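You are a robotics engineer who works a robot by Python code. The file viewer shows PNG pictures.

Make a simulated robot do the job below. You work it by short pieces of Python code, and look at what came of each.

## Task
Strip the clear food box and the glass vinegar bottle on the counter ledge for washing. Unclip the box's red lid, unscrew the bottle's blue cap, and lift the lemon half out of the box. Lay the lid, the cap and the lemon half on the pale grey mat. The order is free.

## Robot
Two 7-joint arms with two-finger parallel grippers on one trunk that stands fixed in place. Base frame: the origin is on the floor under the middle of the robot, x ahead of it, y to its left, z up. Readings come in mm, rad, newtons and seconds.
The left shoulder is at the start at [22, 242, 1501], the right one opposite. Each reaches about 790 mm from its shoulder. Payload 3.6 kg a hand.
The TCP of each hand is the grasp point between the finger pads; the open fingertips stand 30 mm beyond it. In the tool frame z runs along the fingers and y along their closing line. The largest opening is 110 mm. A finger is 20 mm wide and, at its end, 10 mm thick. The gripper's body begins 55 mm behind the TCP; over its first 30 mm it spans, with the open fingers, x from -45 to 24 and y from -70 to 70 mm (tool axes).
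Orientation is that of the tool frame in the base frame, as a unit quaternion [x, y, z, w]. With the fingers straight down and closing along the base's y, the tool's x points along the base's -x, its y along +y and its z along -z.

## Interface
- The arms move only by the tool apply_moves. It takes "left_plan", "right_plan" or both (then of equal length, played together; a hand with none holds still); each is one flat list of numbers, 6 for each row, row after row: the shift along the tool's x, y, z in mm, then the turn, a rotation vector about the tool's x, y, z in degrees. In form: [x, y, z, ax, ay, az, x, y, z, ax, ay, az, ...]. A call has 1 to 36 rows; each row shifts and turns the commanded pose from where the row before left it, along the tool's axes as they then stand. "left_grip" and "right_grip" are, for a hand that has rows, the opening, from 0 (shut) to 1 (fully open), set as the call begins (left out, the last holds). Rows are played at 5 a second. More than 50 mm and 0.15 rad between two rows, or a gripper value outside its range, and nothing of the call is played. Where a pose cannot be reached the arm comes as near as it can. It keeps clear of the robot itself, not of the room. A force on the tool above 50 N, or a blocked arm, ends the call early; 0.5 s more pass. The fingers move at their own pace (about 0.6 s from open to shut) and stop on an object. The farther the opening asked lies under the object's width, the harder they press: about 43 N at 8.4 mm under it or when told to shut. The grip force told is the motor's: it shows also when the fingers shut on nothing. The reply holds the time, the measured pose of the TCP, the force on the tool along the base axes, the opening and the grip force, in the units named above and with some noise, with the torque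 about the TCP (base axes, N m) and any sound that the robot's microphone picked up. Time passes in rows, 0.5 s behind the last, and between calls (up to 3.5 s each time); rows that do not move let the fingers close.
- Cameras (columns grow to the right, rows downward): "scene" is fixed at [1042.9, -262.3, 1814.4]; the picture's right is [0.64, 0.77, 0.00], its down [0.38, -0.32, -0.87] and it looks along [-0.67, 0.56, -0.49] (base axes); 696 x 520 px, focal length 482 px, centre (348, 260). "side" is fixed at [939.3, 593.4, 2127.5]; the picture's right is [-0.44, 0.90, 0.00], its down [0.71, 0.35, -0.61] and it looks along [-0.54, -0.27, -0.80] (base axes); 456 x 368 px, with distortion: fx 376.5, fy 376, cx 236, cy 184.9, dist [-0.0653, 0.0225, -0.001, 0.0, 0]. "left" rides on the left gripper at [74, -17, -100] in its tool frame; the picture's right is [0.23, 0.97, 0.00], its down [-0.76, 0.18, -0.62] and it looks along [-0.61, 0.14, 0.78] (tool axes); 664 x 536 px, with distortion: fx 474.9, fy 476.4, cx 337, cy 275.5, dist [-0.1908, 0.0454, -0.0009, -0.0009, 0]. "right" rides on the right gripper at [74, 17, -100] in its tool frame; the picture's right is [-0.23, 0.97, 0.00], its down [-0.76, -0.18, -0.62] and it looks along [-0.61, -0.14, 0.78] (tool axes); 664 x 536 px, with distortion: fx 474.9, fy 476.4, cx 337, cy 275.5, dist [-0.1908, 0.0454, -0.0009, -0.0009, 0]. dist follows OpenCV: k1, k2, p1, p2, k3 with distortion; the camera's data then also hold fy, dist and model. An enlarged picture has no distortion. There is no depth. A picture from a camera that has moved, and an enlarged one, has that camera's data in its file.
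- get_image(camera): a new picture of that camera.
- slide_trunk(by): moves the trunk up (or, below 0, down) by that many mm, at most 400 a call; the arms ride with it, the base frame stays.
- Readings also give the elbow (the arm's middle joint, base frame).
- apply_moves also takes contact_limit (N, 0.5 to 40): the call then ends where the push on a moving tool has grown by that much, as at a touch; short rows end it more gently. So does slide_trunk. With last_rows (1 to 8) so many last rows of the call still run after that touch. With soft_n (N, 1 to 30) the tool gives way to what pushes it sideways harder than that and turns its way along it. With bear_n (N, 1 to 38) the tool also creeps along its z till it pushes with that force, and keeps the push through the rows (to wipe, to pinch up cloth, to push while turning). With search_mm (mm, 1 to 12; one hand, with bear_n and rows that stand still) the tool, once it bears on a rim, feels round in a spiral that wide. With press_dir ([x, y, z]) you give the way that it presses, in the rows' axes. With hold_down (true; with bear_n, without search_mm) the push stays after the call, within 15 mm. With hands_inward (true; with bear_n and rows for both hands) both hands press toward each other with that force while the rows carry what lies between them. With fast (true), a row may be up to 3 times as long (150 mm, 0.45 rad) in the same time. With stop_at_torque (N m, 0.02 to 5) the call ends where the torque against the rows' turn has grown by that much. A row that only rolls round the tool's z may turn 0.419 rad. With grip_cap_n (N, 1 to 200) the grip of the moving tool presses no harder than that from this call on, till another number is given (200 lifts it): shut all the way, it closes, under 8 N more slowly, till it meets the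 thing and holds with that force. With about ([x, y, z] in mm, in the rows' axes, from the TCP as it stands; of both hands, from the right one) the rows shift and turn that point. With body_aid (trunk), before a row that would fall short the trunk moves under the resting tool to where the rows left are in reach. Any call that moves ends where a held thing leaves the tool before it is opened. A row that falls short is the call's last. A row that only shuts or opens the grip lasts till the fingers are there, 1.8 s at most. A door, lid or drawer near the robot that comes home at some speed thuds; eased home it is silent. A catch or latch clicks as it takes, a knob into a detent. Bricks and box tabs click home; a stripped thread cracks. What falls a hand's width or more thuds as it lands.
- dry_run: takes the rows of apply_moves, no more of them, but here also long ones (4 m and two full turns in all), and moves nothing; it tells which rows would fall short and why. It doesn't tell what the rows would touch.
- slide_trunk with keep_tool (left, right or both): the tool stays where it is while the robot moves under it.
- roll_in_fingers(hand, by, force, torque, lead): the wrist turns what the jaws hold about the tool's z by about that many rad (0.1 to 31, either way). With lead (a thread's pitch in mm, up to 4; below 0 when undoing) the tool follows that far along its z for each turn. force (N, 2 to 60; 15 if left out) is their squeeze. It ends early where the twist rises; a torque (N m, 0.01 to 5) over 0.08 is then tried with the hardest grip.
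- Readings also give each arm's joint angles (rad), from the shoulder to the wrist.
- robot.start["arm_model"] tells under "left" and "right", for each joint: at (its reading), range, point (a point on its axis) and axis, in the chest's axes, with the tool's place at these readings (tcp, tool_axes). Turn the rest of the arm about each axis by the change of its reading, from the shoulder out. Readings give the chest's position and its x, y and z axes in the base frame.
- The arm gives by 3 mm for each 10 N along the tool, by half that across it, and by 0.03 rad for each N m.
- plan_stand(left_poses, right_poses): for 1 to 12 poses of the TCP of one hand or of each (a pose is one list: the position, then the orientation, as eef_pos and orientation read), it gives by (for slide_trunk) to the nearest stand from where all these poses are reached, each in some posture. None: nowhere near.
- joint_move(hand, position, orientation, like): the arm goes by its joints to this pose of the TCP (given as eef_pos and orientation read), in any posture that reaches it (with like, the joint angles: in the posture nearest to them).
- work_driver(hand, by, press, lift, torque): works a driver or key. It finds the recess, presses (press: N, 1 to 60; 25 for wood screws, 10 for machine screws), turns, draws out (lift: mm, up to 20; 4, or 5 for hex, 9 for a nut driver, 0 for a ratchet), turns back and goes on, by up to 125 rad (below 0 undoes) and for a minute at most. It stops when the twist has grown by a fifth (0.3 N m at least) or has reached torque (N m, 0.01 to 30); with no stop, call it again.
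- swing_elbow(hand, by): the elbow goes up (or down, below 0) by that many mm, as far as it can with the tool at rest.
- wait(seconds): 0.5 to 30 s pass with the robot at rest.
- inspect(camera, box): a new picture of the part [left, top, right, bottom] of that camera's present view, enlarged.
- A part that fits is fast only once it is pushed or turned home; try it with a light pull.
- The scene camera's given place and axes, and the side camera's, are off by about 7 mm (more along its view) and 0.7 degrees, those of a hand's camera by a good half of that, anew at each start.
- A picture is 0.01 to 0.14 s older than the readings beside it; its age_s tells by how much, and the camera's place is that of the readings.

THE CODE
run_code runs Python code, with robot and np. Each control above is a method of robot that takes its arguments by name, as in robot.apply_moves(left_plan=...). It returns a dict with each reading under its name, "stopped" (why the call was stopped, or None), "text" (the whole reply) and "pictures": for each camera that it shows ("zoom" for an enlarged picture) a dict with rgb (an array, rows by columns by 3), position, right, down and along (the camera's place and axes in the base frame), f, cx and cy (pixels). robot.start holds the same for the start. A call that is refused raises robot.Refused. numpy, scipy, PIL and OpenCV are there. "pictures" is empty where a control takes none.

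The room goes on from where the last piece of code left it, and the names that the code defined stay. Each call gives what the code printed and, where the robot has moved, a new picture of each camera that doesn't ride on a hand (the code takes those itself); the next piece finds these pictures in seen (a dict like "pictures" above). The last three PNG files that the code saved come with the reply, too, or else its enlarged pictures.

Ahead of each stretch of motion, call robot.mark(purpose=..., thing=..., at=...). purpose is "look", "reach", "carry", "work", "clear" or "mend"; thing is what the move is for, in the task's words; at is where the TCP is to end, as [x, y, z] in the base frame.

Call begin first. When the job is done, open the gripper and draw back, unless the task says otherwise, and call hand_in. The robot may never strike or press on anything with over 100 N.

Request:
begin()

```text
The code runs in /workdir/runs/start0.
t: 0.0
left_eef_pos: [233.8, 258.2, 1573.9]
left_orientation: [0.0, 1.0, -0.002, 0.0]
left_force: [0.0, -0.5, 1.0]
left_wrist_torque: [-0.01, 0.04, -0.01]
left_width: 109.8
left_gripper_force: 0.0
left_joint angles: [2.4, 1.061, -1.487, 2.15, -1.787, 2.578, -2.904]
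left_elbow: [141.0, 498.4, 1631.7]
right_eef_pos: [285.2, 20.9, 1595.7]
right_orientation: [0.001, 1.0, 0.0, -0.001]
right_force: [-0.2, -0.3, 0.0]
right_wrist_torque: [0.01, 0.03, 0.0]
right_width: 110.2
right_gripper_force: 0.1
right_joint angles: [2.274, 0.134, -1.412, 1.557, -1.663, 2.241, -2.384]
right_elbow: [258.0, -255.0, 1705.0]
trunk travel left (down, up): [-615.0, 148.0]
chest position: [2.2, 0.3, 1501.8]
chest axes: [[1.0, 0.0002, -0.0058], [-0.0002, 1.0, -0.0002], [0.0058, 0.0002, 1.0]]
at 0 s; pictures: scene, side
```

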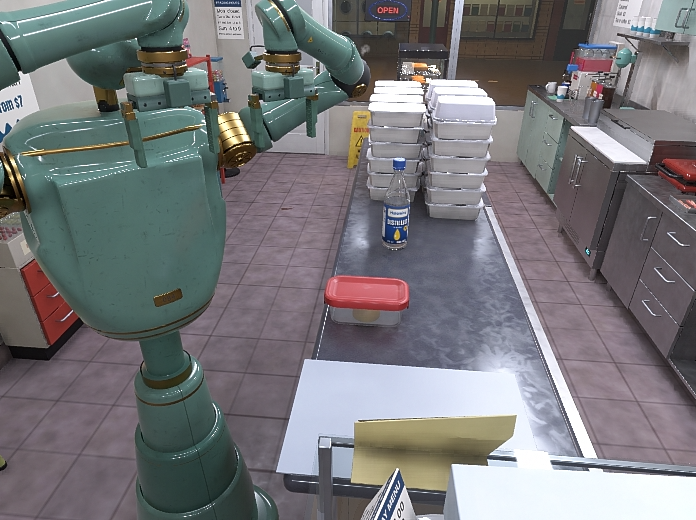

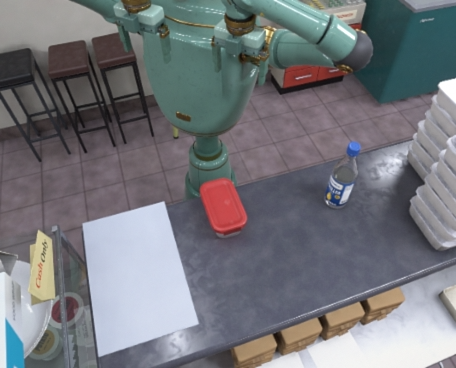

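```python
print(robot.start.keys())
print(robot.start['arm_model'])
for k,v in robot.start['pictures'].items():
    print(k,{a:b for a,b in v.items() if a!='rgb'})
z1=robot.inspect(camera='scene',box=[310,255,426,342])
z2=robot.inspect(camera='side',box=[185,170,265,245])
z3=robot.inspect(camera='scene',box=[340,150,456,255])
print(z1['text'])
print({a:b for a,b in z1['pictures']['zoom'].items() if a!='rgb'})
```

```text
dict_keys(['stopped', 'text', 't', 'left_eef_pos', 'left_orientation', 'left_force', 'left_wrist_torque', 'left_width', 'left_gripper_force', 'left_joint angles', 'left_elbow', 'right_eef_pos', 'right_orientation', 'right_force', 'right_wrist_torque', 'right_width', 'right_gripper_force', 'right_joint angles', 'right_elbow', 'trunk travel left (down, up)', 'chest position', 'chest axes', 'pictures', 'arm_model'])
{'left': {'at': [2.39965, 1.06186, -1.48772, 2.1499, -1.78757, 2.57715, -2.90458], 'range': [[-1.15192, 2.96706], [-0.40143, 2.56563], [-2.56563, 2.56563], [0.03491, 2.51327], [-2.86234, 2.86234], [-2.86234, 2.86234], [-3.00197, 3.00197]], 'point': [[19.6, 173.4, 0.3], [19.6, 241.5, 0.3], [50.4, 323.2, 33.9], [137.6, 499.8, 132.8], [178.0, 431.8, 188.4], [229.1, 258.6, 264.2], [229.4, 258.5, 209.2]], 'axis': [[0.0, -1.0, -0.0002], [-0.7374, -0.0001, 0.6755], [-0.3291, -0.8732, -0.3594], [0.7838, -0.0403, -0.6197], [-0.2607, 0.8843, -0.3873], [0.2002, 0.8432, 0.499], [-0.0058, 0.0028, 1.0]], 'slides': [False, False, False, False, False, False, False], 'tcp': [230.2, 258.1, 74.2], 'tool_axes': [[-1.0, -0.0003, -0.0058], [-0.0003, 1.0, -0.0028], [0.0058, -0.0028, -1.0]]}, 'right': {'at': [2.27486, 0.13491, -1.41127, 1.55614, -1.664, 2.241, -2.38325], 'range': [[-1.15192, 2.96706], [-0.40143, 2.56563], [-2.56563, 2.56563], [0.03491, 2.51327], [-2.86234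, 2.86234], [-2.86234, 2.86234], [-3.00197, 3.00197]], 'point': [[19.6, -173.9, 0.2], [19.6, -241.9, 0.2], [90.2, -254.5, 60.3], [255.1, -255.4, 206.5], [278.0, -169.8, 245.0], [279.8, 21.4, 287.5], [280.0, 21.4, 232.5]], 'axis': [[0.0, -1.0, -0.0002], [0.6476, 0.0001, -0.762], [0.755, -0.1346, 0.6417], [-0.6557, -0.1575, 0.7384], [0.0094, 0.9762, 0.2165], [-0.5934, 0.6294, -0.5018], [0.0037, 0.001, -1.0]], 'slides': [False, False, False, False, False, False, False], 'tcp': [280.5, 21.6, 97.5], 'tool_axes': [[-1.0, 0.0003, -0.0037], [0.0003, 1.0, 0.001], [0.0037, 0.001, -1.0]]}}
scene {'position': array([1042.9, -262.3, 1814.4]), 'right': array([0.6433, 0.7656, 0.    ]), 'down': array([ 0.3765, -0.3164, -0.8707]), 'along': array([-0.6666,  0.5601, -0.4918]), 'f': 481.5, 'cx': 348.0, 'cy': 260.0, 'age_s': 0.091}
right {'position': array([ 210.2,   39.3, 1696.6]), 'right': array([ 2.277e-01,  9.737e-01, -4.000e-04]), 'down': array([ 0.7634, -0.1781,  0.621 ]), 'along': array([ 0.6046, -0.1417, -0.7838]), 'f': 474.9, 'cx': 337.0, 'cy': 275.5, 'fy': 476.4, 'dist': array([-0.1908,  0.0454, -0.0009, -0.0009,  0.    ]), 'model': 'radial', 'age_s': 0.079}
left {'position': array([ 159.4,  241. , 1673.9]), 'right': array([-0.2278,  0.9737, -0.0037]), 'down': array([0.7614, 0.1805, 0.6226]), 'along': array([ 0.6069,  0.1391, -0.7826]), 'f': 474.9, 'cx': 337.0, 'cy': 275.5, 'fy': 476.4, 'dist': array([-0.1908,  0.0454, -0.0009, -0.0009,  0.    ]), 'model': 'radial', 'age_s': 0.085}
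side {'position': array([ 939.3,  593.4, 2127.5]), 'right': array([-0.4433,  0.8964,  0.    ]), 'down': array([ 0.7136,  0.3528, -0.6053]), 'along': array([-0.5426, -0.2683, -0.796 ]), 'f': 376.5, 'cx': 236.0, 'cy': 184.9, 'fy': 376.0, 'dist': array([-0.0653,  0.0225, -0.001 ,  0.    ,  0.    ]), 'model': 'radial', 'age_s': 0.091}
5.98 times; it has an f, cx and cy of its own
{'position': array([1042.9, -262.3, 1814.4]), 'right': array([0.6433, 0.7656, 0.    ]), 'down': array([ 0.3765, -0.3164, -0.8707]), 'along': array([-0.6666,  0.5601, -0.4918]), 'f': 2878.2, 'cx': 228.5, 'cy': 29.9, 'age_s': 0.091}
at 0 s; pictures: 002_zoom.png, 003_zoom.png, 004_zoom.png
```

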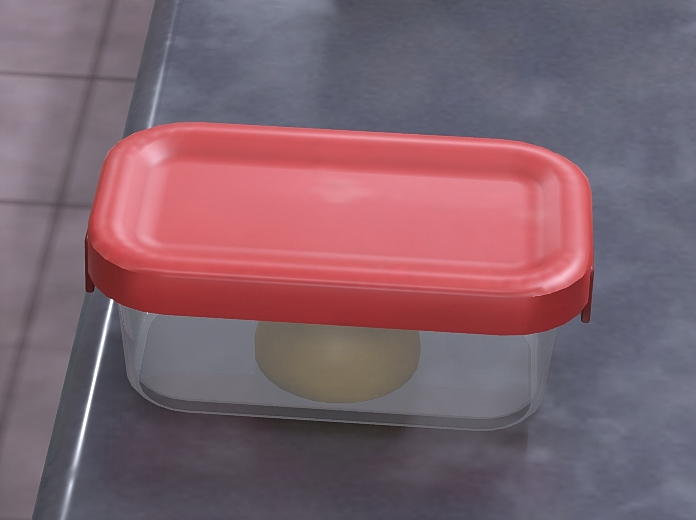

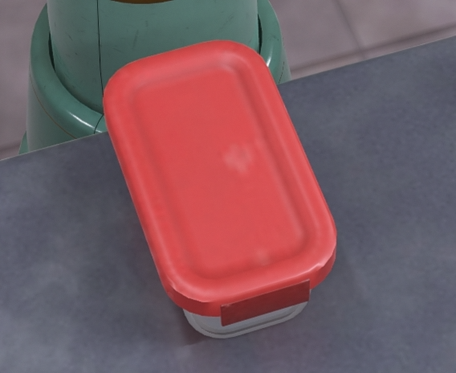

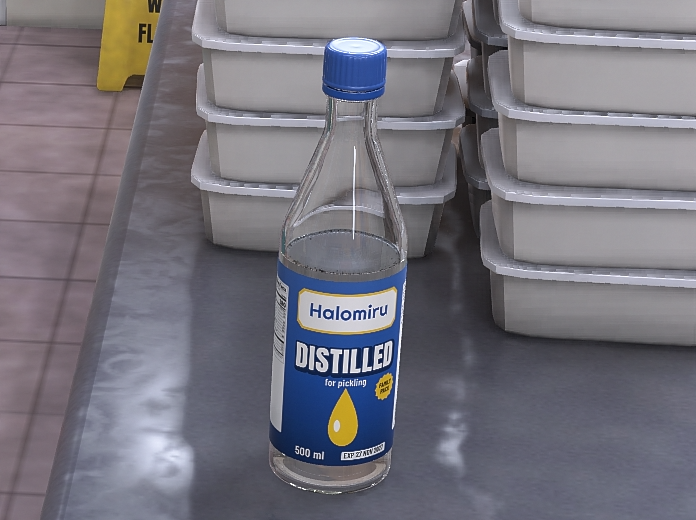

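```python
from PIL import Image
import cv2
def save(p,name):
    Image.fromarray(p['rgb']).save(name)
L0=robot.get_image(camera='left')['pictures']['left']
R0=robot.get_image(camera='right')['pictures']['right']
save(L0,'L0.png');save(R0,'R0.png')
z4=robot.inspect(camera='side',box=[300,135,390,215]);save(z4['pictures']['zoom'],'z4.png')
```

```text
at 0 s; pictures: L0.png, R0.png, z4.png
```

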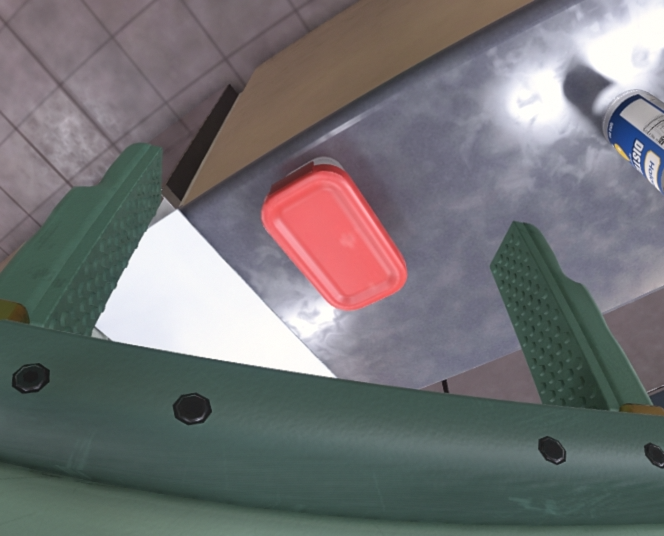

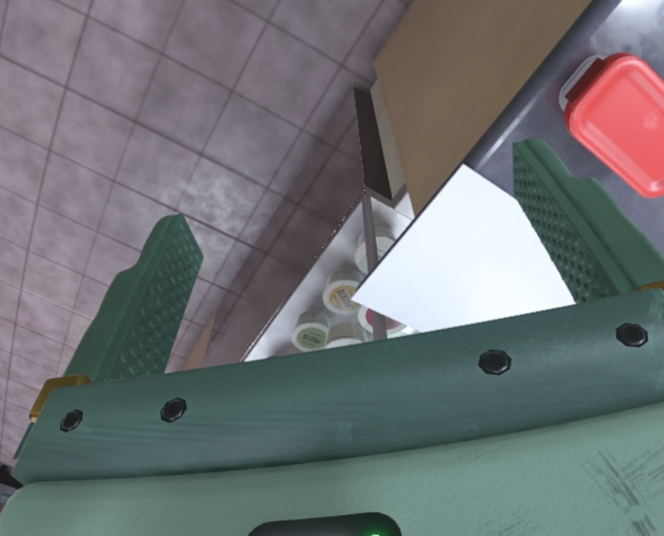

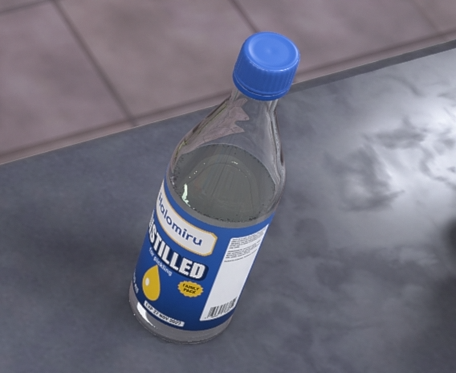

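```python
def ray(p,u,v):
    fx=p['f'];fy=p.get('fy',fx)
    if 'dist' in p and p['dist'] is not None:
        K=np.array([[fx,0,p['cx']],[0,fy,p['cy']],[0,0,1]])
        xy=cv2.undistortPointsIter(np.array([[[u,v]]],float),K,np.array(p['dist'],float),None,None,(3,100,1e-9))[0,0]
    else: xy=[(u-p['cx'])/fx,(v-p['cy'])/fy]
    d=np.array(p['along'])+xy[0]*np.array(p['right'])+xy[1]*np.array(p['down'])
    return np.array(p['position'],float),d/np.linalg.norm(d)
def proj(p,X):
    X=np.atleast_2d(np.array(X,float))-np.array(p['position'])
    R=np.array([p['right'],p['down'],p['along']])
    c=X@R.T
    fx=p['f'];fy=p.get('fy',fx)
    K=np.array([[fx,0,p['cx']],[0,fy,p['cy']],[0,0,1]])
    d=np.array(p['dist'],float) if p.get('dist') is not None else np.zeros(5)
    return cv2.projectPoints(c,np.zeros(3),np.zeros(3),K,d)[0][:,0]
def tri(*obs):
    A=np.zeros((3,3));b=np.zeros(3);rs=[]
    for p,u,v in obs:
        o,d=ray(p,u,v);M=np.eye(3)-np.outer(d,d);A+=M;b+=M@o;rs.append((o,M))
    X=np.linalg.solve(A,b)
    return X.round(1),[round(float(np.linalg.norm(M@(X-o))),1) for o,M in rs]
def onz(p,u,v,z):
    o,d=ray(p,u,v);return (o+d*(z-o[2])/d[2]).round(1)
def zoom(cam,box,name=None):
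    p=robot.inspect(camera=cam,box=box)['pictures']['zoom']
    if name: save(p,name)
    return p
Zs=z1['pictures']['zoom'];Zd=z2['pictures']['zoom'];Bs=z3['pictures']['zoom'];Bd=z4['pictures']['zoom']
ZL=zoom('left',[235,145,435,320],'ZL.png')
ZR=zoom('right',[524,40,664,200],'ZR.png')
S0=robot.start['pictures']['scene'];D0=robot.start['pictures']['side']
print('cap',tri((Bs,355,46),(Bd,270,51)))
print('mat corner',tri((S0,304,359),(D0,164,202),(L0,178,209),(R0,465,164)))
print('mat corner2',tri((S0,276,472),(D0,82,223),(R0,352,299)))
print('mat corner3',tri((S0,516,373),(D0,198,324)))
```

```text
cap (array([ 241.5,  574.1, 1449.7]), [2.1, 2.1])
mat corner (array([ 463.5,  123.2, 1211.9]), [4.5, 3.4, 1.6, 4.9])
mat corner2 (array([ 631.9,  -46.3, 1209.7]), [4.6, 4.8, 8.2])
mat corner3 (array([ 734.6,  389.8, 1211.6]), [1.9, 1.9])
at 0 s; pictures: ZL.png, ZR.png
```

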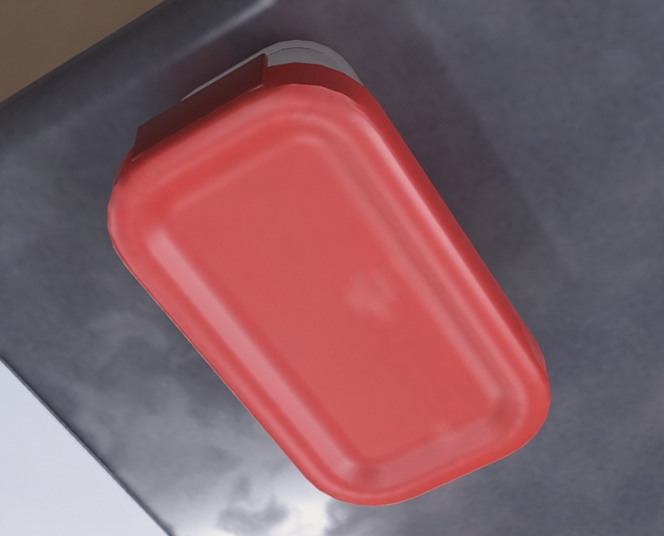

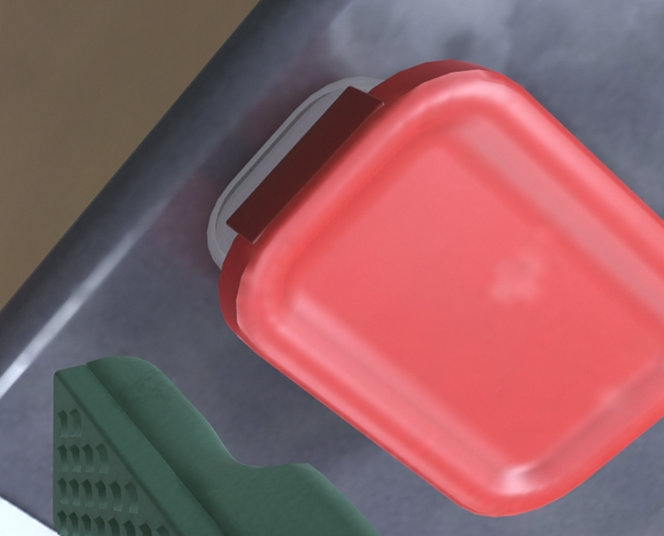

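```python
print('near tab top -y',tri((ZL,132,161),(ZR,252,243)))
print('near tab top +y',tri((ZL,263,86),(ZR,385,104)))
print('near tab bot -y',tri((ZL,137,127),(ZR,226,222)),tri((ZL,137,127),(ZR,226,222),(Zs,86,291)))
print('near tab bot +y',tri((ZL,266,54),(ZR,350,86)))
print('far tab bot -y',tri((Zs,589,322),(Zd,222,326)))
print('far tab top -y',tri((Zs,594,270),(Zd,220,305)))
def crop(p,box,s,name):
    im=Image.fromarray(p['rgb']).crop(box);im=im.resize((im.width*s,im.height*s),Image.BICUBIC);im.save(name);return im
a=crop(Zs,(60,190,160,330),5,'t.png');b=crop(Zs,(530,200,630,340),5,'t.png')
im=Image.new('RGB',(1000,700));im.paste(a,(0,0));im.paste(b,(500,0));im.save('t.png')
ZL2=zoom('left',[250,140,360,229],'ZL2.png')
ZR2=zoom('right',[540,40,650,129],'ZR2.png')
```

```text
near tab top -y (array([ 389.4,  226.5, 1272.8]), [1.6, 1.6])
near tab top +y (array([ 356.1,  261.9, 1270.9]), [1.1, 1.1])
near tab bot -y (array([ 388. ,  225.8, 1253.7]), [1.2, 1.2]) (array([ 388.4,  225.4, 1252.2]), [1.7, 1.1, 1.3])
near tab bot +y (array([ 355.6,  261.8, 1249.2]), [1.2, 1.2])
far tab bot -y (array([ 509.3,  344.3, 1250.5]), [0.8, 0.8])
far tab top -y (array([ 509.7,  344. , 1272.3]), [1.2, 1.2])
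at 0 s; pictures: t.png, ZL2.png, ZR2.png
```

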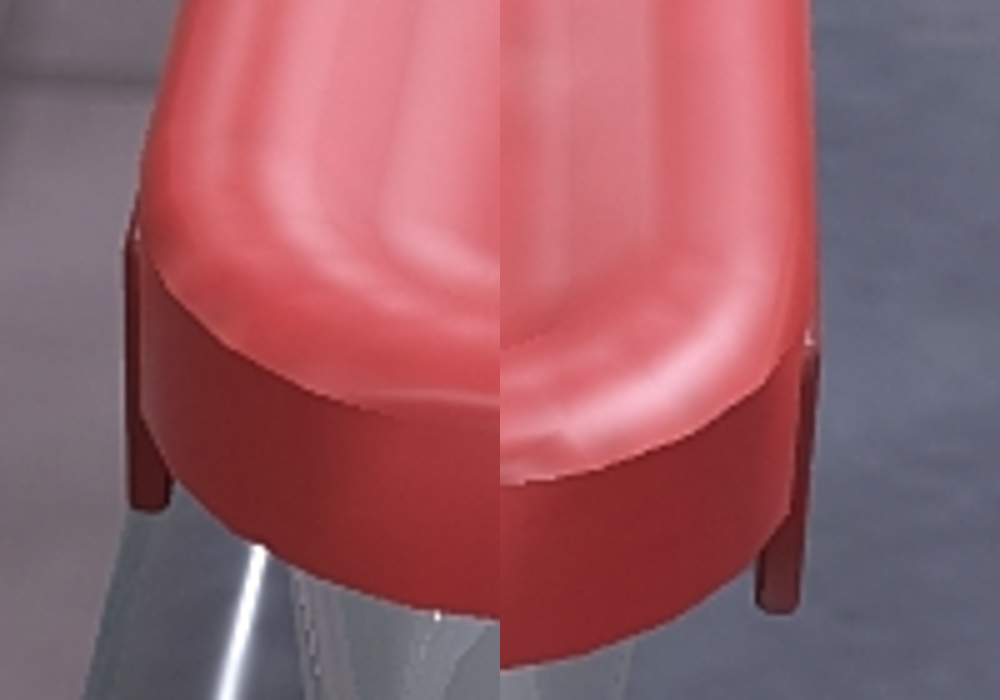

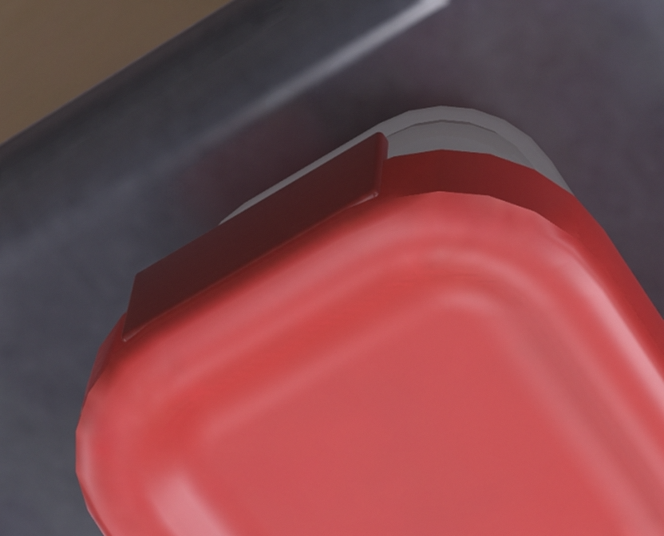

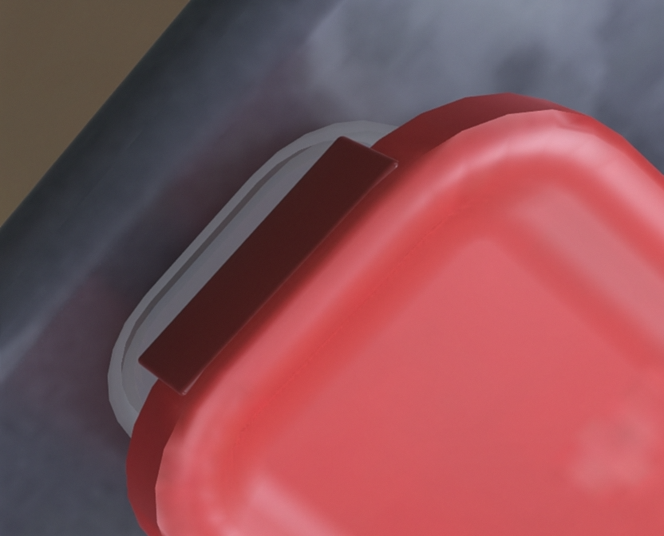

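```python
GR=zoom('scene',[100,40,260,180],'GR.png')
GL=zoom('scene',[225,35,345,150],'GL.png')
GD=zoom('side',[195,0,300,95],'GD.png')
print(GR['rgb'].shape,GL['rgb'].shape)
```

```text
(520, 696, 3) (520, 696, 3)
at 0 s; pictures: GR.png, GL.png, GD.png
```

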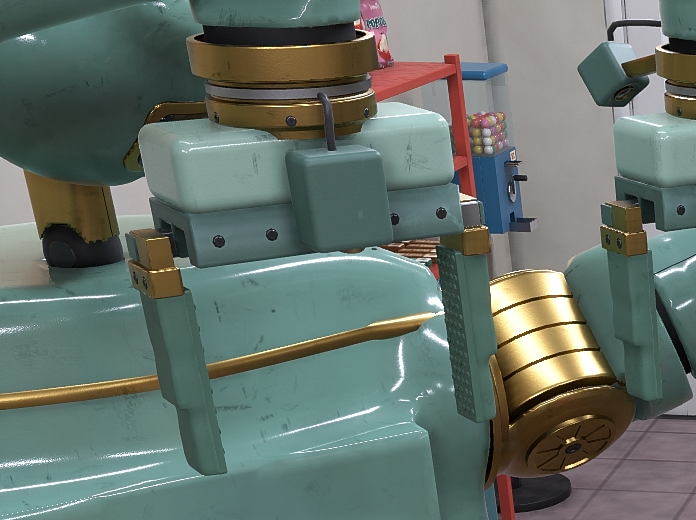

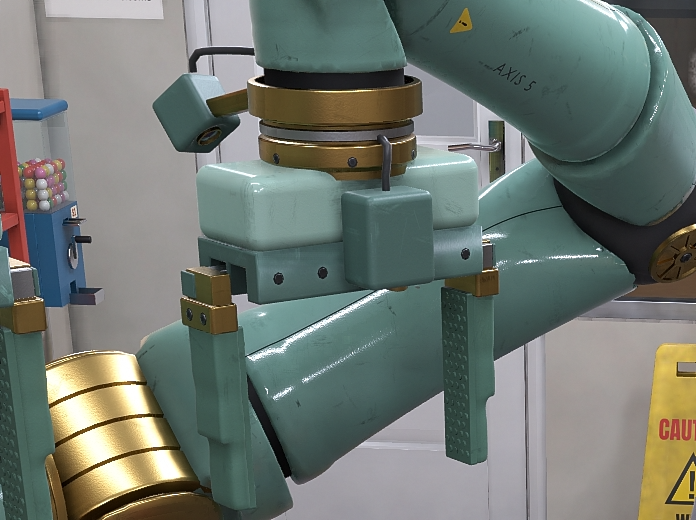

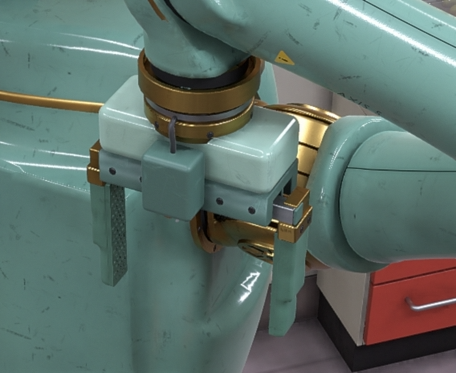

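```python
from scipy.spatial.transform import Rotation as Rot, Slerp
from PIL import ImageDraw
st=robot.start
def pose(r,h): return np.array(r[h+'_eef_pos'],float),Rot.from_quat(r[h+'_orientation']).as_matrix()
def boxedges(x,y,z):
    c=[(a,b,d) for a in x for b in y for d in z]
    return [(np.array(c[i],float),np.array(c[j],float)) for i in range(8) for j in range(i+1,8) if bin(i^j).count('1')==1]
def fingers(P,R,w):
    e=[]
    for s in(-1,1): e+=boxedges((-10,10),(s*w/2,s*(w/2+10)),(0,30))
    return [(P+R@a,P+R@b) for a,b in e]
def overlay(p,edges,name,s=2,col=(255,255,0),box=None):
    im=Image.fromarray(p['rgb']).resize((p['rgb'].shape[1]*s,p['rgb'].shape[0]*s),Image.BICUBIC);d=ImageDraw.Draw(im)
    for a,b in edges:
        q=(proj(p,[a,b])+0.5)*s-0.5;d.line([tuple(q[0]),tuple(q[1])],fill=col,width=1)
    if box: im=im.crop([v*s for v in box])
    if name: im.save(name)
    return im
E=fingers(*pose(st,'left'),110)+fingers(*pose(st,'right'),110)
overlay(GL,E,'o1.png');overlay(GD,E,'o2.png');overlay(L0,E[:24],'o3.png')
```

```text
at 0 s; pictures: o1.png, o2.png, o3.png
```

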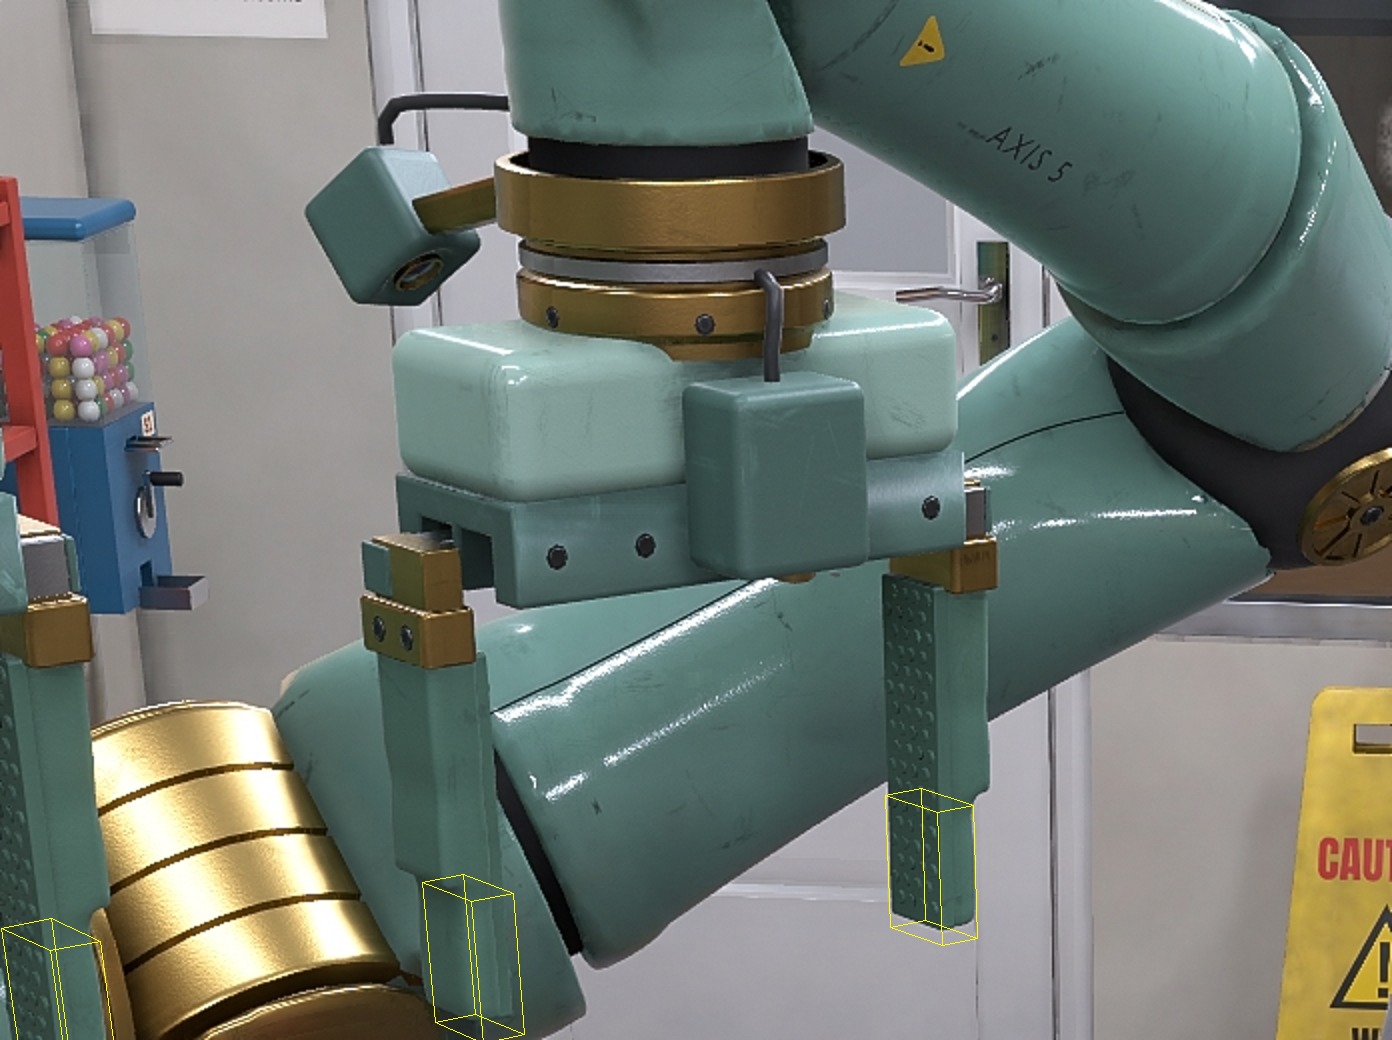

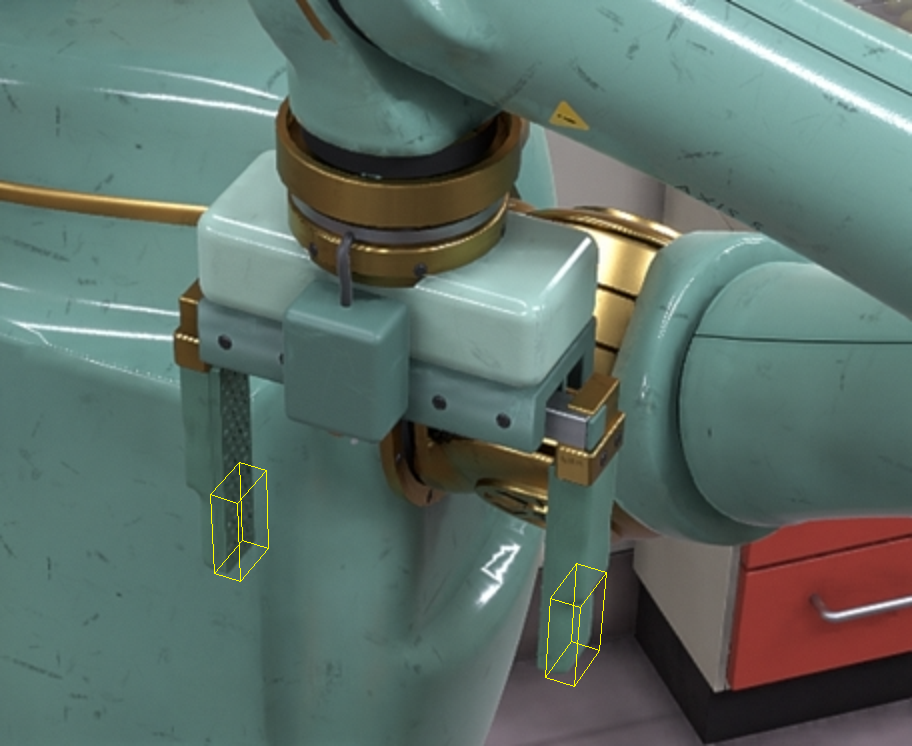

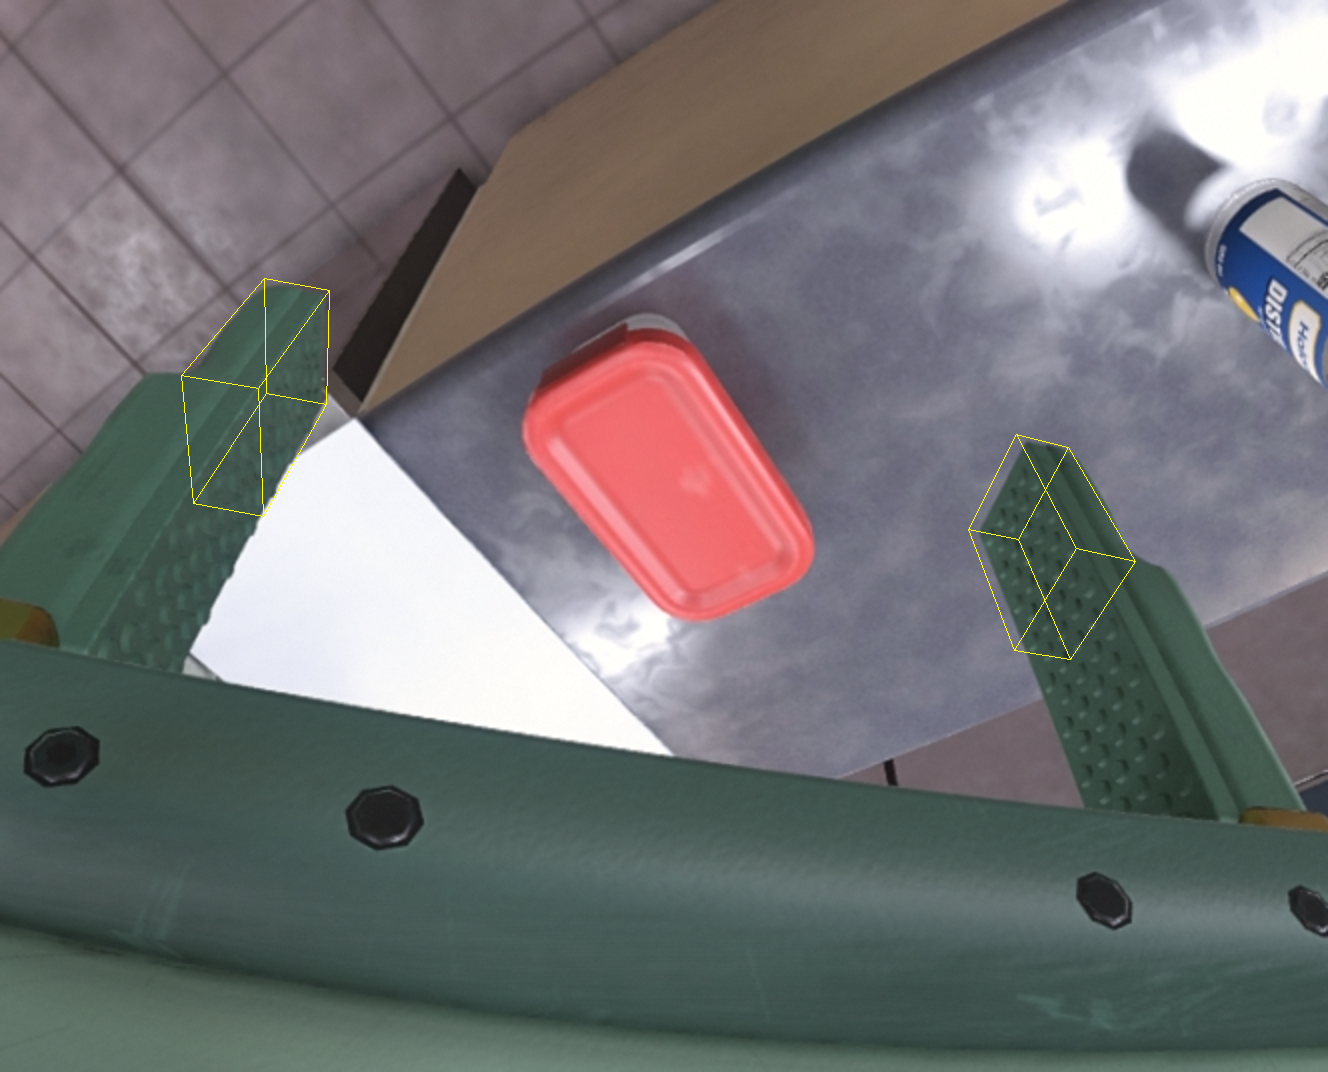

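```python
SZ={'scene':(696,520),'side':(456,368),'left':(664,536),'right':(664,536)}
def zat(cam,u,v,k=6):
    W,H=SZ[cam];w,h=W/k,H/k
    l=min(max(u-w/2,0),W-w);t=min(max(v-h/2,0),H-h)
    return zoom(cam,[int(l),int(t),int(l+w),int(t+h)])
def patch(cam,full,u,v,half=60,s=3,k=6):
    z=zat(cam,u,v,k);o,d=ray(full,u,v);q=proj(z,o+d*500)[0]
    l,t=int(q[0])-half,int(q[1])-half
    im=Image.fromarray(z['rgb']).crop((l,t,l+2*half,t+2*half)).resize((2*half*s,2*half*s),Image.BICUBIC)
    p={a:b for a,b in z.items()};p['rgb']=np.array(im);p['f']=z['f']*s
    if 'fy' in z:p['fy']=z['fy']*s
    p['cx']=(z['cx']-l+0.5)*s-0.5;p['cy']=(z['cy']-t+0.5)*s-0.5;p['cam']=cam
    return p
def montage(ps,name,n=4):
    w=ps[0]['rgb'].shape[1];im=Image.new('RGB',(w*n,w*((len(ps)+n-1)//n)))
    out=[]
    for i,p in enumerate(ps):
        x,y=(i%n)*w,(i//n)*w;im.paste(Image.fromarray(p['rgb']),(x,y))
        q=dict(p);q['cx']+=x;q['cy']+=y;out.append(q)
    d=ImageDraw.Draw(im)
    for i in range(len(ps)):
        x,y=(i%n)*w,(i//n)*w;d.rectangle([x,y,x+w,y+w],outline=(0,0,0));d.text((x+4,y+4),str(i),fill=(255,255,0))
    im.save(name);return out
M1=montage([patch('scene',S0,304,359),patch('scene',S0,276,472),patch('scene',S0,516,373),patch('side',D0,164,202),
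 patch('side',D0,82,223),patch('side',D0,198,324),patch('side',D0,99,357),patch('left',L0,178,209),
 patch('right',R0,465,164),patch('right',R0,352,299)],'m1.png')
PL,RL=pose(st,'left');PR,RR=pose(st,'right')
ps=[]
for cam,full,P,R in[('scene',S0,PL,RL),('scene',S0,PR,RR),('side',D0,PL,RL),('side',D0,PR,RR)]:
    for s in(-1,1):
        q=proj(full,P+R@[0,s*57,27])[0];ps.append(patch(cam,full,*q))
for cam,full,P,R in[('left',L0,PL,RL),('right',R0,PR,RR)]:
    for s in(-1,1):
        q=proj(full,P+R@[0,s*55,30])[0];ps.append(patch(cam,full,*q,half=180,s=1,k=4))
M2=montage(ps,'m2.png')
print({a:b for a,b in ZL2.items() if a!='rgb'})
```

```text
{'position': array([ 159.4,  241. , 1673.9]), 'right': array([-0.2278,  0.9737, -0.0037]), 'down': array([0.7614, 0.1805, 0.6226]), 'along': array([ 0.6069,  0.1391, -0.7826]), 'f': 2783.9, 'cx': 523.8, 'cy': 808.4, 'age_s': 0.085}
at 0 s; pictures: m1.png, m2.png
```

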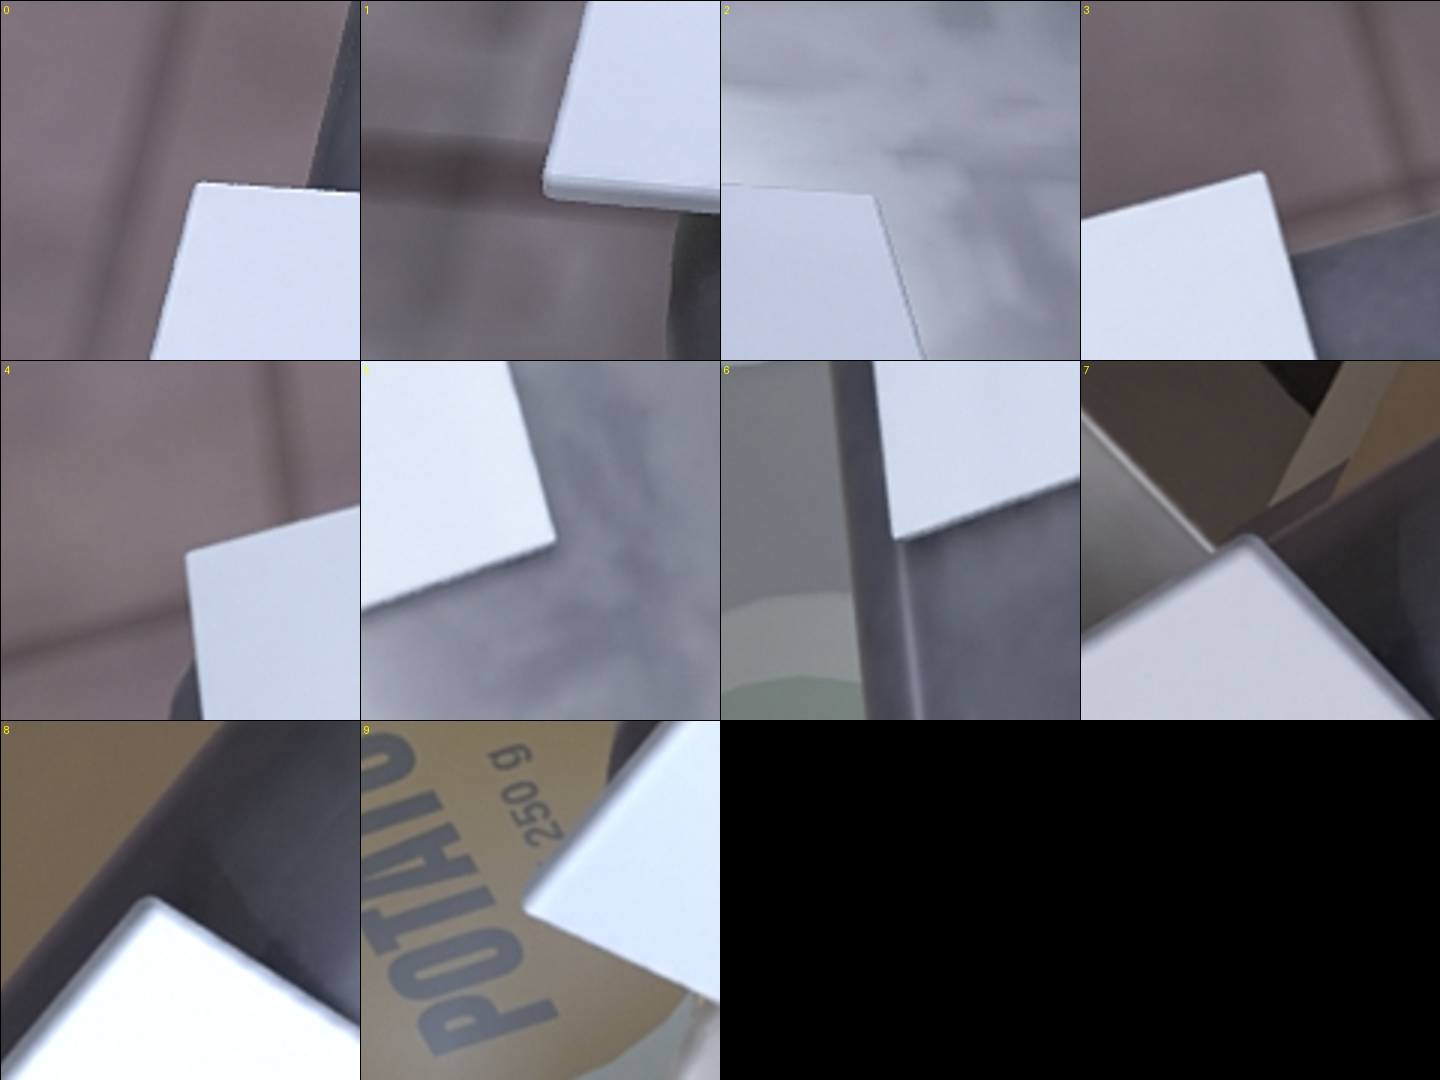

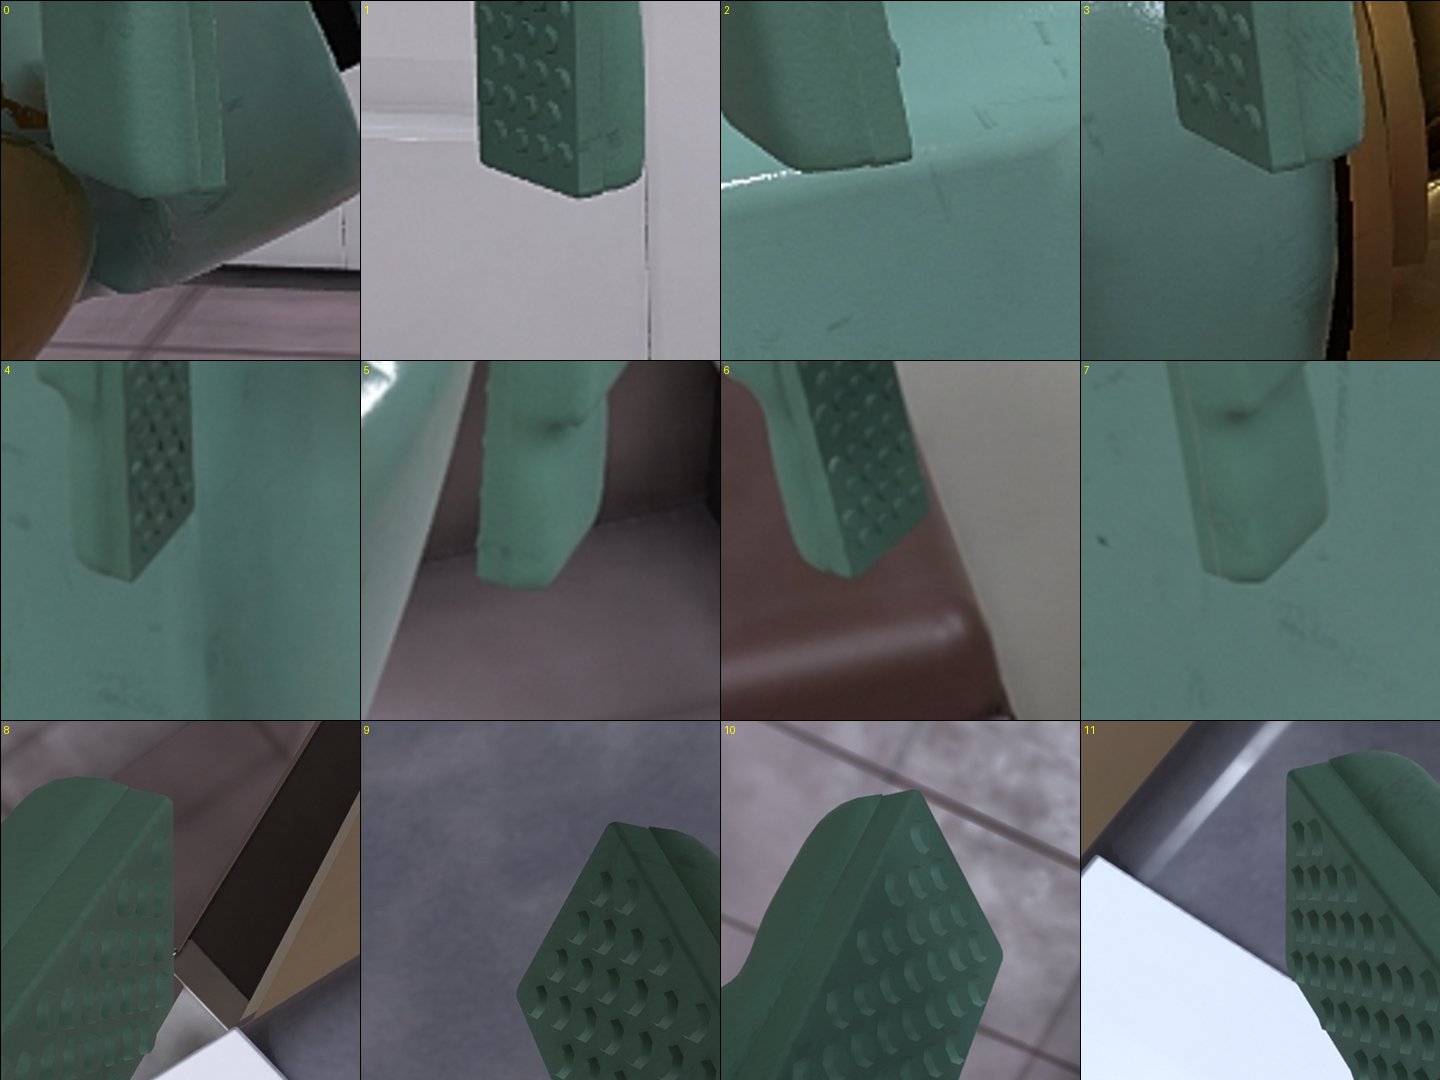

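```python
from scipy.optimize import least_squares
for p,c in[(Zs,'scene'),(Bs,'scene'),(S0,'scene'),(Zd,'side'),(Bd,'side'),(D0,'side'),(ZL,'left'),(ZL2,'left'),(L0,'left'),(ZR,'right'),(ZR2,'right'),(R0,'right')]: p['cam']=c
CAMS=['scene','side','left','right']
CAL={c:np.zeros(6) for c in CAMS}
def cor(p,cal=None,cam=None):
    e=(cal or CAL)[cam or p['cam']]
    R=np.array([p['right'],p['down'],p['along']]).T
    q=dict(p);q['position']=np.array(p['position'])+R@e[:3]
    R2=R@Rot.from_rotvec(np.radians(e[3:])).as_matrix()
    q['right'],q['down'],q['along']=R2.T
    return q
def zoom(cam,box,name=None):
    p=robot.inspect(camera=cam,box=box)['pictures']['zoom'];p['cam']=cam
    if name: save(p,name)
    return p
FO=[(M2[0],226,187,PL,RL,-1,-1),(M2[1],480,163,PL,RL,1,1),(M2[1],579,199,PL,RL,-1,1),(M2[2],914,160,PR,RR,-1,-1),(M2[3],1180,125,PR,RR,1,1),(M2[3],1272,173,PR,RR,-1,1),
(M2[4],132,582,PL,RL,-1,-1),(M2[4],195,510,PL,RL,1,-1),(M2[5],476,579,PL,RL,-1,1),(M2[6],852,579,PR,RR,-1,-1),(M2[6],932,513,PR,RR,1,-1),(M2[7],1204,572,PR,RR,-1,1),
(M2[8],173,797,PL,RL,1,-1),(M2[8],173,1006,PL,RL,-1,-1),(M2[9],611,819,PL,RL,1,1),(M2[9],515,995,PL,RL,-1,1),
(M2[10],919,787,PR,RR,1,-1),(M2[10],1005,955,PR,RR,-1,-1),(M2[11],1287,770,PR,RR,1,1),(M2[11],1286,968,PR,RR,-1,1)]
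FO=[o+(110.,) for o in FO]
MO=[(M1[0],197,183,0),(M1[3],1265,171,0),(M1[7],1250,543,0),(M1[8],150,902,0),(M1[1],544,177,1),(M1[4],186,554,1),(M1[9],529,908,1),(M1[2],875,195,2),(M1[5],556,540,2),(M1[6],896,540,3)]
# tab obs: (end -1 near/+1 far, side, top)
TO=[(ZL2,122,340,-1,-1,1),(ZL2,377,194,-1,1,1),(ZL2,135,273,-1,-1,0),(ZL2,380,131,-1,1,0),(ZR2,182,394,-1,-1,1),(ZR2,396,163,-1,1,1),(ZR2,138,360,-1,-1,0),(ZR2,340,136,-1,1,0),
(Zs,85.2,292,-1,-1,0),(Zs,84.6,238.2,-1,-1,1),(Zs,589.4,322,1,-1,0),(Zs,593.4,269,1,-1,1),(Zd,220,305,1,-1,1),(Zd,310,281,1,1,1),(Zd,222,326,1,-1,0),(Zd,309,301,1,1,0)]
CO=[(Bs,355,46),(Bd,270,51)]
def rres(p,u,v,X,cal):
    q=cor(p,cal);o,d=ray(q,u,v);w=X-o;e=w-d*(w@d)
    return [e@q['right'],e@q['down']]
def res(x):
    cal={c:x[6*i:6*i+6] for i,c in enumerate(CAMS)}
    fa,fb,fc=x[24:27];mx,my,mz,ma,mw,ml=x[27:33];bx,by,ba,bl,bw,zt,zb=x[33:40];cap=x[40:43]
    r=[]
    for p,u,v,P,R,sx,sy,w in FO: r+=[e/(0.15 if p['cam'] in('left','right') else 0.6) for e in rres(p,u,v,P+R@[sx*fa,sy*(w/2+fb),fc],cal)]
    a=np.array([np.cos(ma),np.sin(ma),0]);b=np.array([-a[1],a[0],0]);A=np.array([mx,my,mz]);C=[A,A-b*mw,A+a*ml,A+a*ml-b*mw]
    for p,u,v,i in MO: r+=[e/0.6 for e in rres(p,u,v,C[i],cal)]
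    a=np.array([np.cos(ba),np.sin(ba),0]);b=np.array([-a[1],a[0],0])
    for p,u,v,e_,s,t in TO: r+=[e/0.4 for e in rres(p,u,v,np.array([bx,by,zt if t else zb])+a*e_*bl/2+b*s*bw/2,cal)]
    for p,u,v in CO: r+=[e/0.6 for e in rres(p,u,v,cap,cal)]
    for i,c in enumerate(CAMS):
        k=1 if i<2 else 0.55
        r+=list(cal[c]/(k*np.array([4,4,7,.4,.4,.4])))
    r+=[(fa-10)/.3,fb/.5,(fc-30)/.3]
    return np.array(r)
x0=np.r_[np.zeros(24),10,0,30,463,123,1212,.78,240,380,432,303,.77,170,48,1272,1251,241,574,1450]
sol=least_squares(res,x0);x=sol.x
np.set_printoptions(precision=2,suppress=True,linewidth=160)
sd=np.sqrt(np.diag(np.linalg.inv(sol.jac.T@sol.jac)))
print(x[:24].reshape(4,6));print(x[24:27],x[27:33],x[33:40],x[40:43],np.degrees([x[30],x[35]]));print(sd[24:]);print(sol.fun)
CAL={c:x[6*i:6*i+6] for i,c in enumerate(CAMS)};XS=x.copy()
```

```text
[[ 3.43  5.13  6.62  0.23 -0.01 -0.68]
 [-0.08  4.46 -2.23  0.05  0.17  0.1 ]
 [-1.58 -1.07  1.16 -0.08  0.29  0.09]
 [-4.53  3.16 -7.34 -0.1   0.07  0.31]]
[ 9.8   0.86 30.01] [ 465.7   124.86 1210.1     0.79  240.13  380.36] [ 433.53  305.35    0.79  170.58   49.45 1271.7  1249.9 ] [ 238.96  578.26 1446.47] [45.12 45.08]
[0.07 0.19 0.3  0.73 0.6  1.01 0.   0.67 0.81 0.58 0.51 0.   0.45 0.26 0.79 0.84 1.22 1.01 1.09]
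[ 0.04 -0.57 -0.22 -0.39 -0.03 -0.4   0.35 -0.06  0.14  0.61  0.4   0.76  0.65 -0.53  0.74 -1.12  0.6  -0.17 -0.    0.52 -0.2  -0.01 -0.97  1.1  -0.15 -0.37
  0.03  0.2   0.24  0.3  -0.35 -0.23 -0.07 -0.21 -0.06 -0.33 -0.05  0.47 -0.16  0.22 -0.24  0.49 -0.24  0.03  0.53 -0.2   0.5   0.3   0.16  0.22  0.44 -0.57
 -0.59  0.63 -0.15 -0.08  0.06  0.29  0.34 -0.24 -0.12 -0.16 -0.6  -0.86  0.44  1.15  0.35  0.1   0.22 -0.15  0.32 -0.53 -0.11 -0.01  0.21 -0.22  0.11 -0.09
 -0.15  0.06 -0.31  0.35  0.25 -0.48  0.97  1.41 -1.06 -1.49 -0.33  0.89 -0.41 -0.39 -0.08 -0.09 -0.    0.12  0.86  1.28  0.95  0.57 -0.03 -1.69 -0.02  1.12
 -0.32  0.12  0.43  0.25 -0.72 -0.48  0.3  -0.34  1.32  0.41 -2.06  1.44 -1.91 -0.47  0.32  1.42 -0.68  1.71  0.04]
at 0 s; pictures: none, as the robot has not moved
```

```python
BC=np.array([433.5,305.35,0]);ba=np.radians(45.08)
A_=np.array([np.cos(ba),np.sin(ba),0]);B_=np.array([-A_[1],A_[0],0]);Z_=np.array([0,0,1.])
def W(a,b,z): return BC+A_*a+B_*b+Z_*z
def toB(X): d=np.array(X)-BC; return np.array([d@A_,d@B_,d[2]])
def rrect(ha,hb,r,z,n=8,c=(0,0)):
    pts=[]
    for k,(sa,sb) in enumerate([(1,1),(-1,1),(-1,-1),(1,-1)]):
        for t in np.linspace(k*np.pi/2,(k+1)*np.pi/2,n): pts.append(W(c[0]+sa*(ha-r)+r*np.cos(t),c[1]+sb*(hb-r)+r*np.sin(t),z))
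    return list(zip(pts,pts[1:]+pts[:1]))
def circ(c,r,z,n=40):
    pts=[np.array([c[0]+r*np.cos(t),c[1]+r*np.sin(t),z]) for t in np.linspace(0,2*np.pi,n)]
    return list(zip(pts,pts[1:]))
def tabs():
    e=[]
    for s in(-1,1): e+=[(W(*a),W(*b)) for a,b in boxedges((s*82.8,s*85.3),(-24.7,24.7),(1249.9,1271.7))]
    return e
E=rrect(82.5,50,25,1272)+rrect(82.5,50,25,1258)+rrect(71,38,20,1207)+tabs()
overlay(cor(Zs),E,'o1.png');overlay(cor(ZL),E,'o2.png')
CAP=XS[40:43]
E2=circ(CAP,15,1445)+circ(CAP,16,1424)+circ(CAP,33,1212)+circ(CAP,33,1330)
a=overlay(cor(Bs),E2,None,box=(230,0,450,520));b=overlay(cor(Bd),E2,None,s=3,box=(100,10,330,360))
im=Image.new('RGB',(a.width+b.width,1050));im.paste(a,(0,0));im.paste(b,(a.width,0));im.save('o3.png')
```

```text
at 0 s; pictures: o1.png, o2.png, o3.png
```

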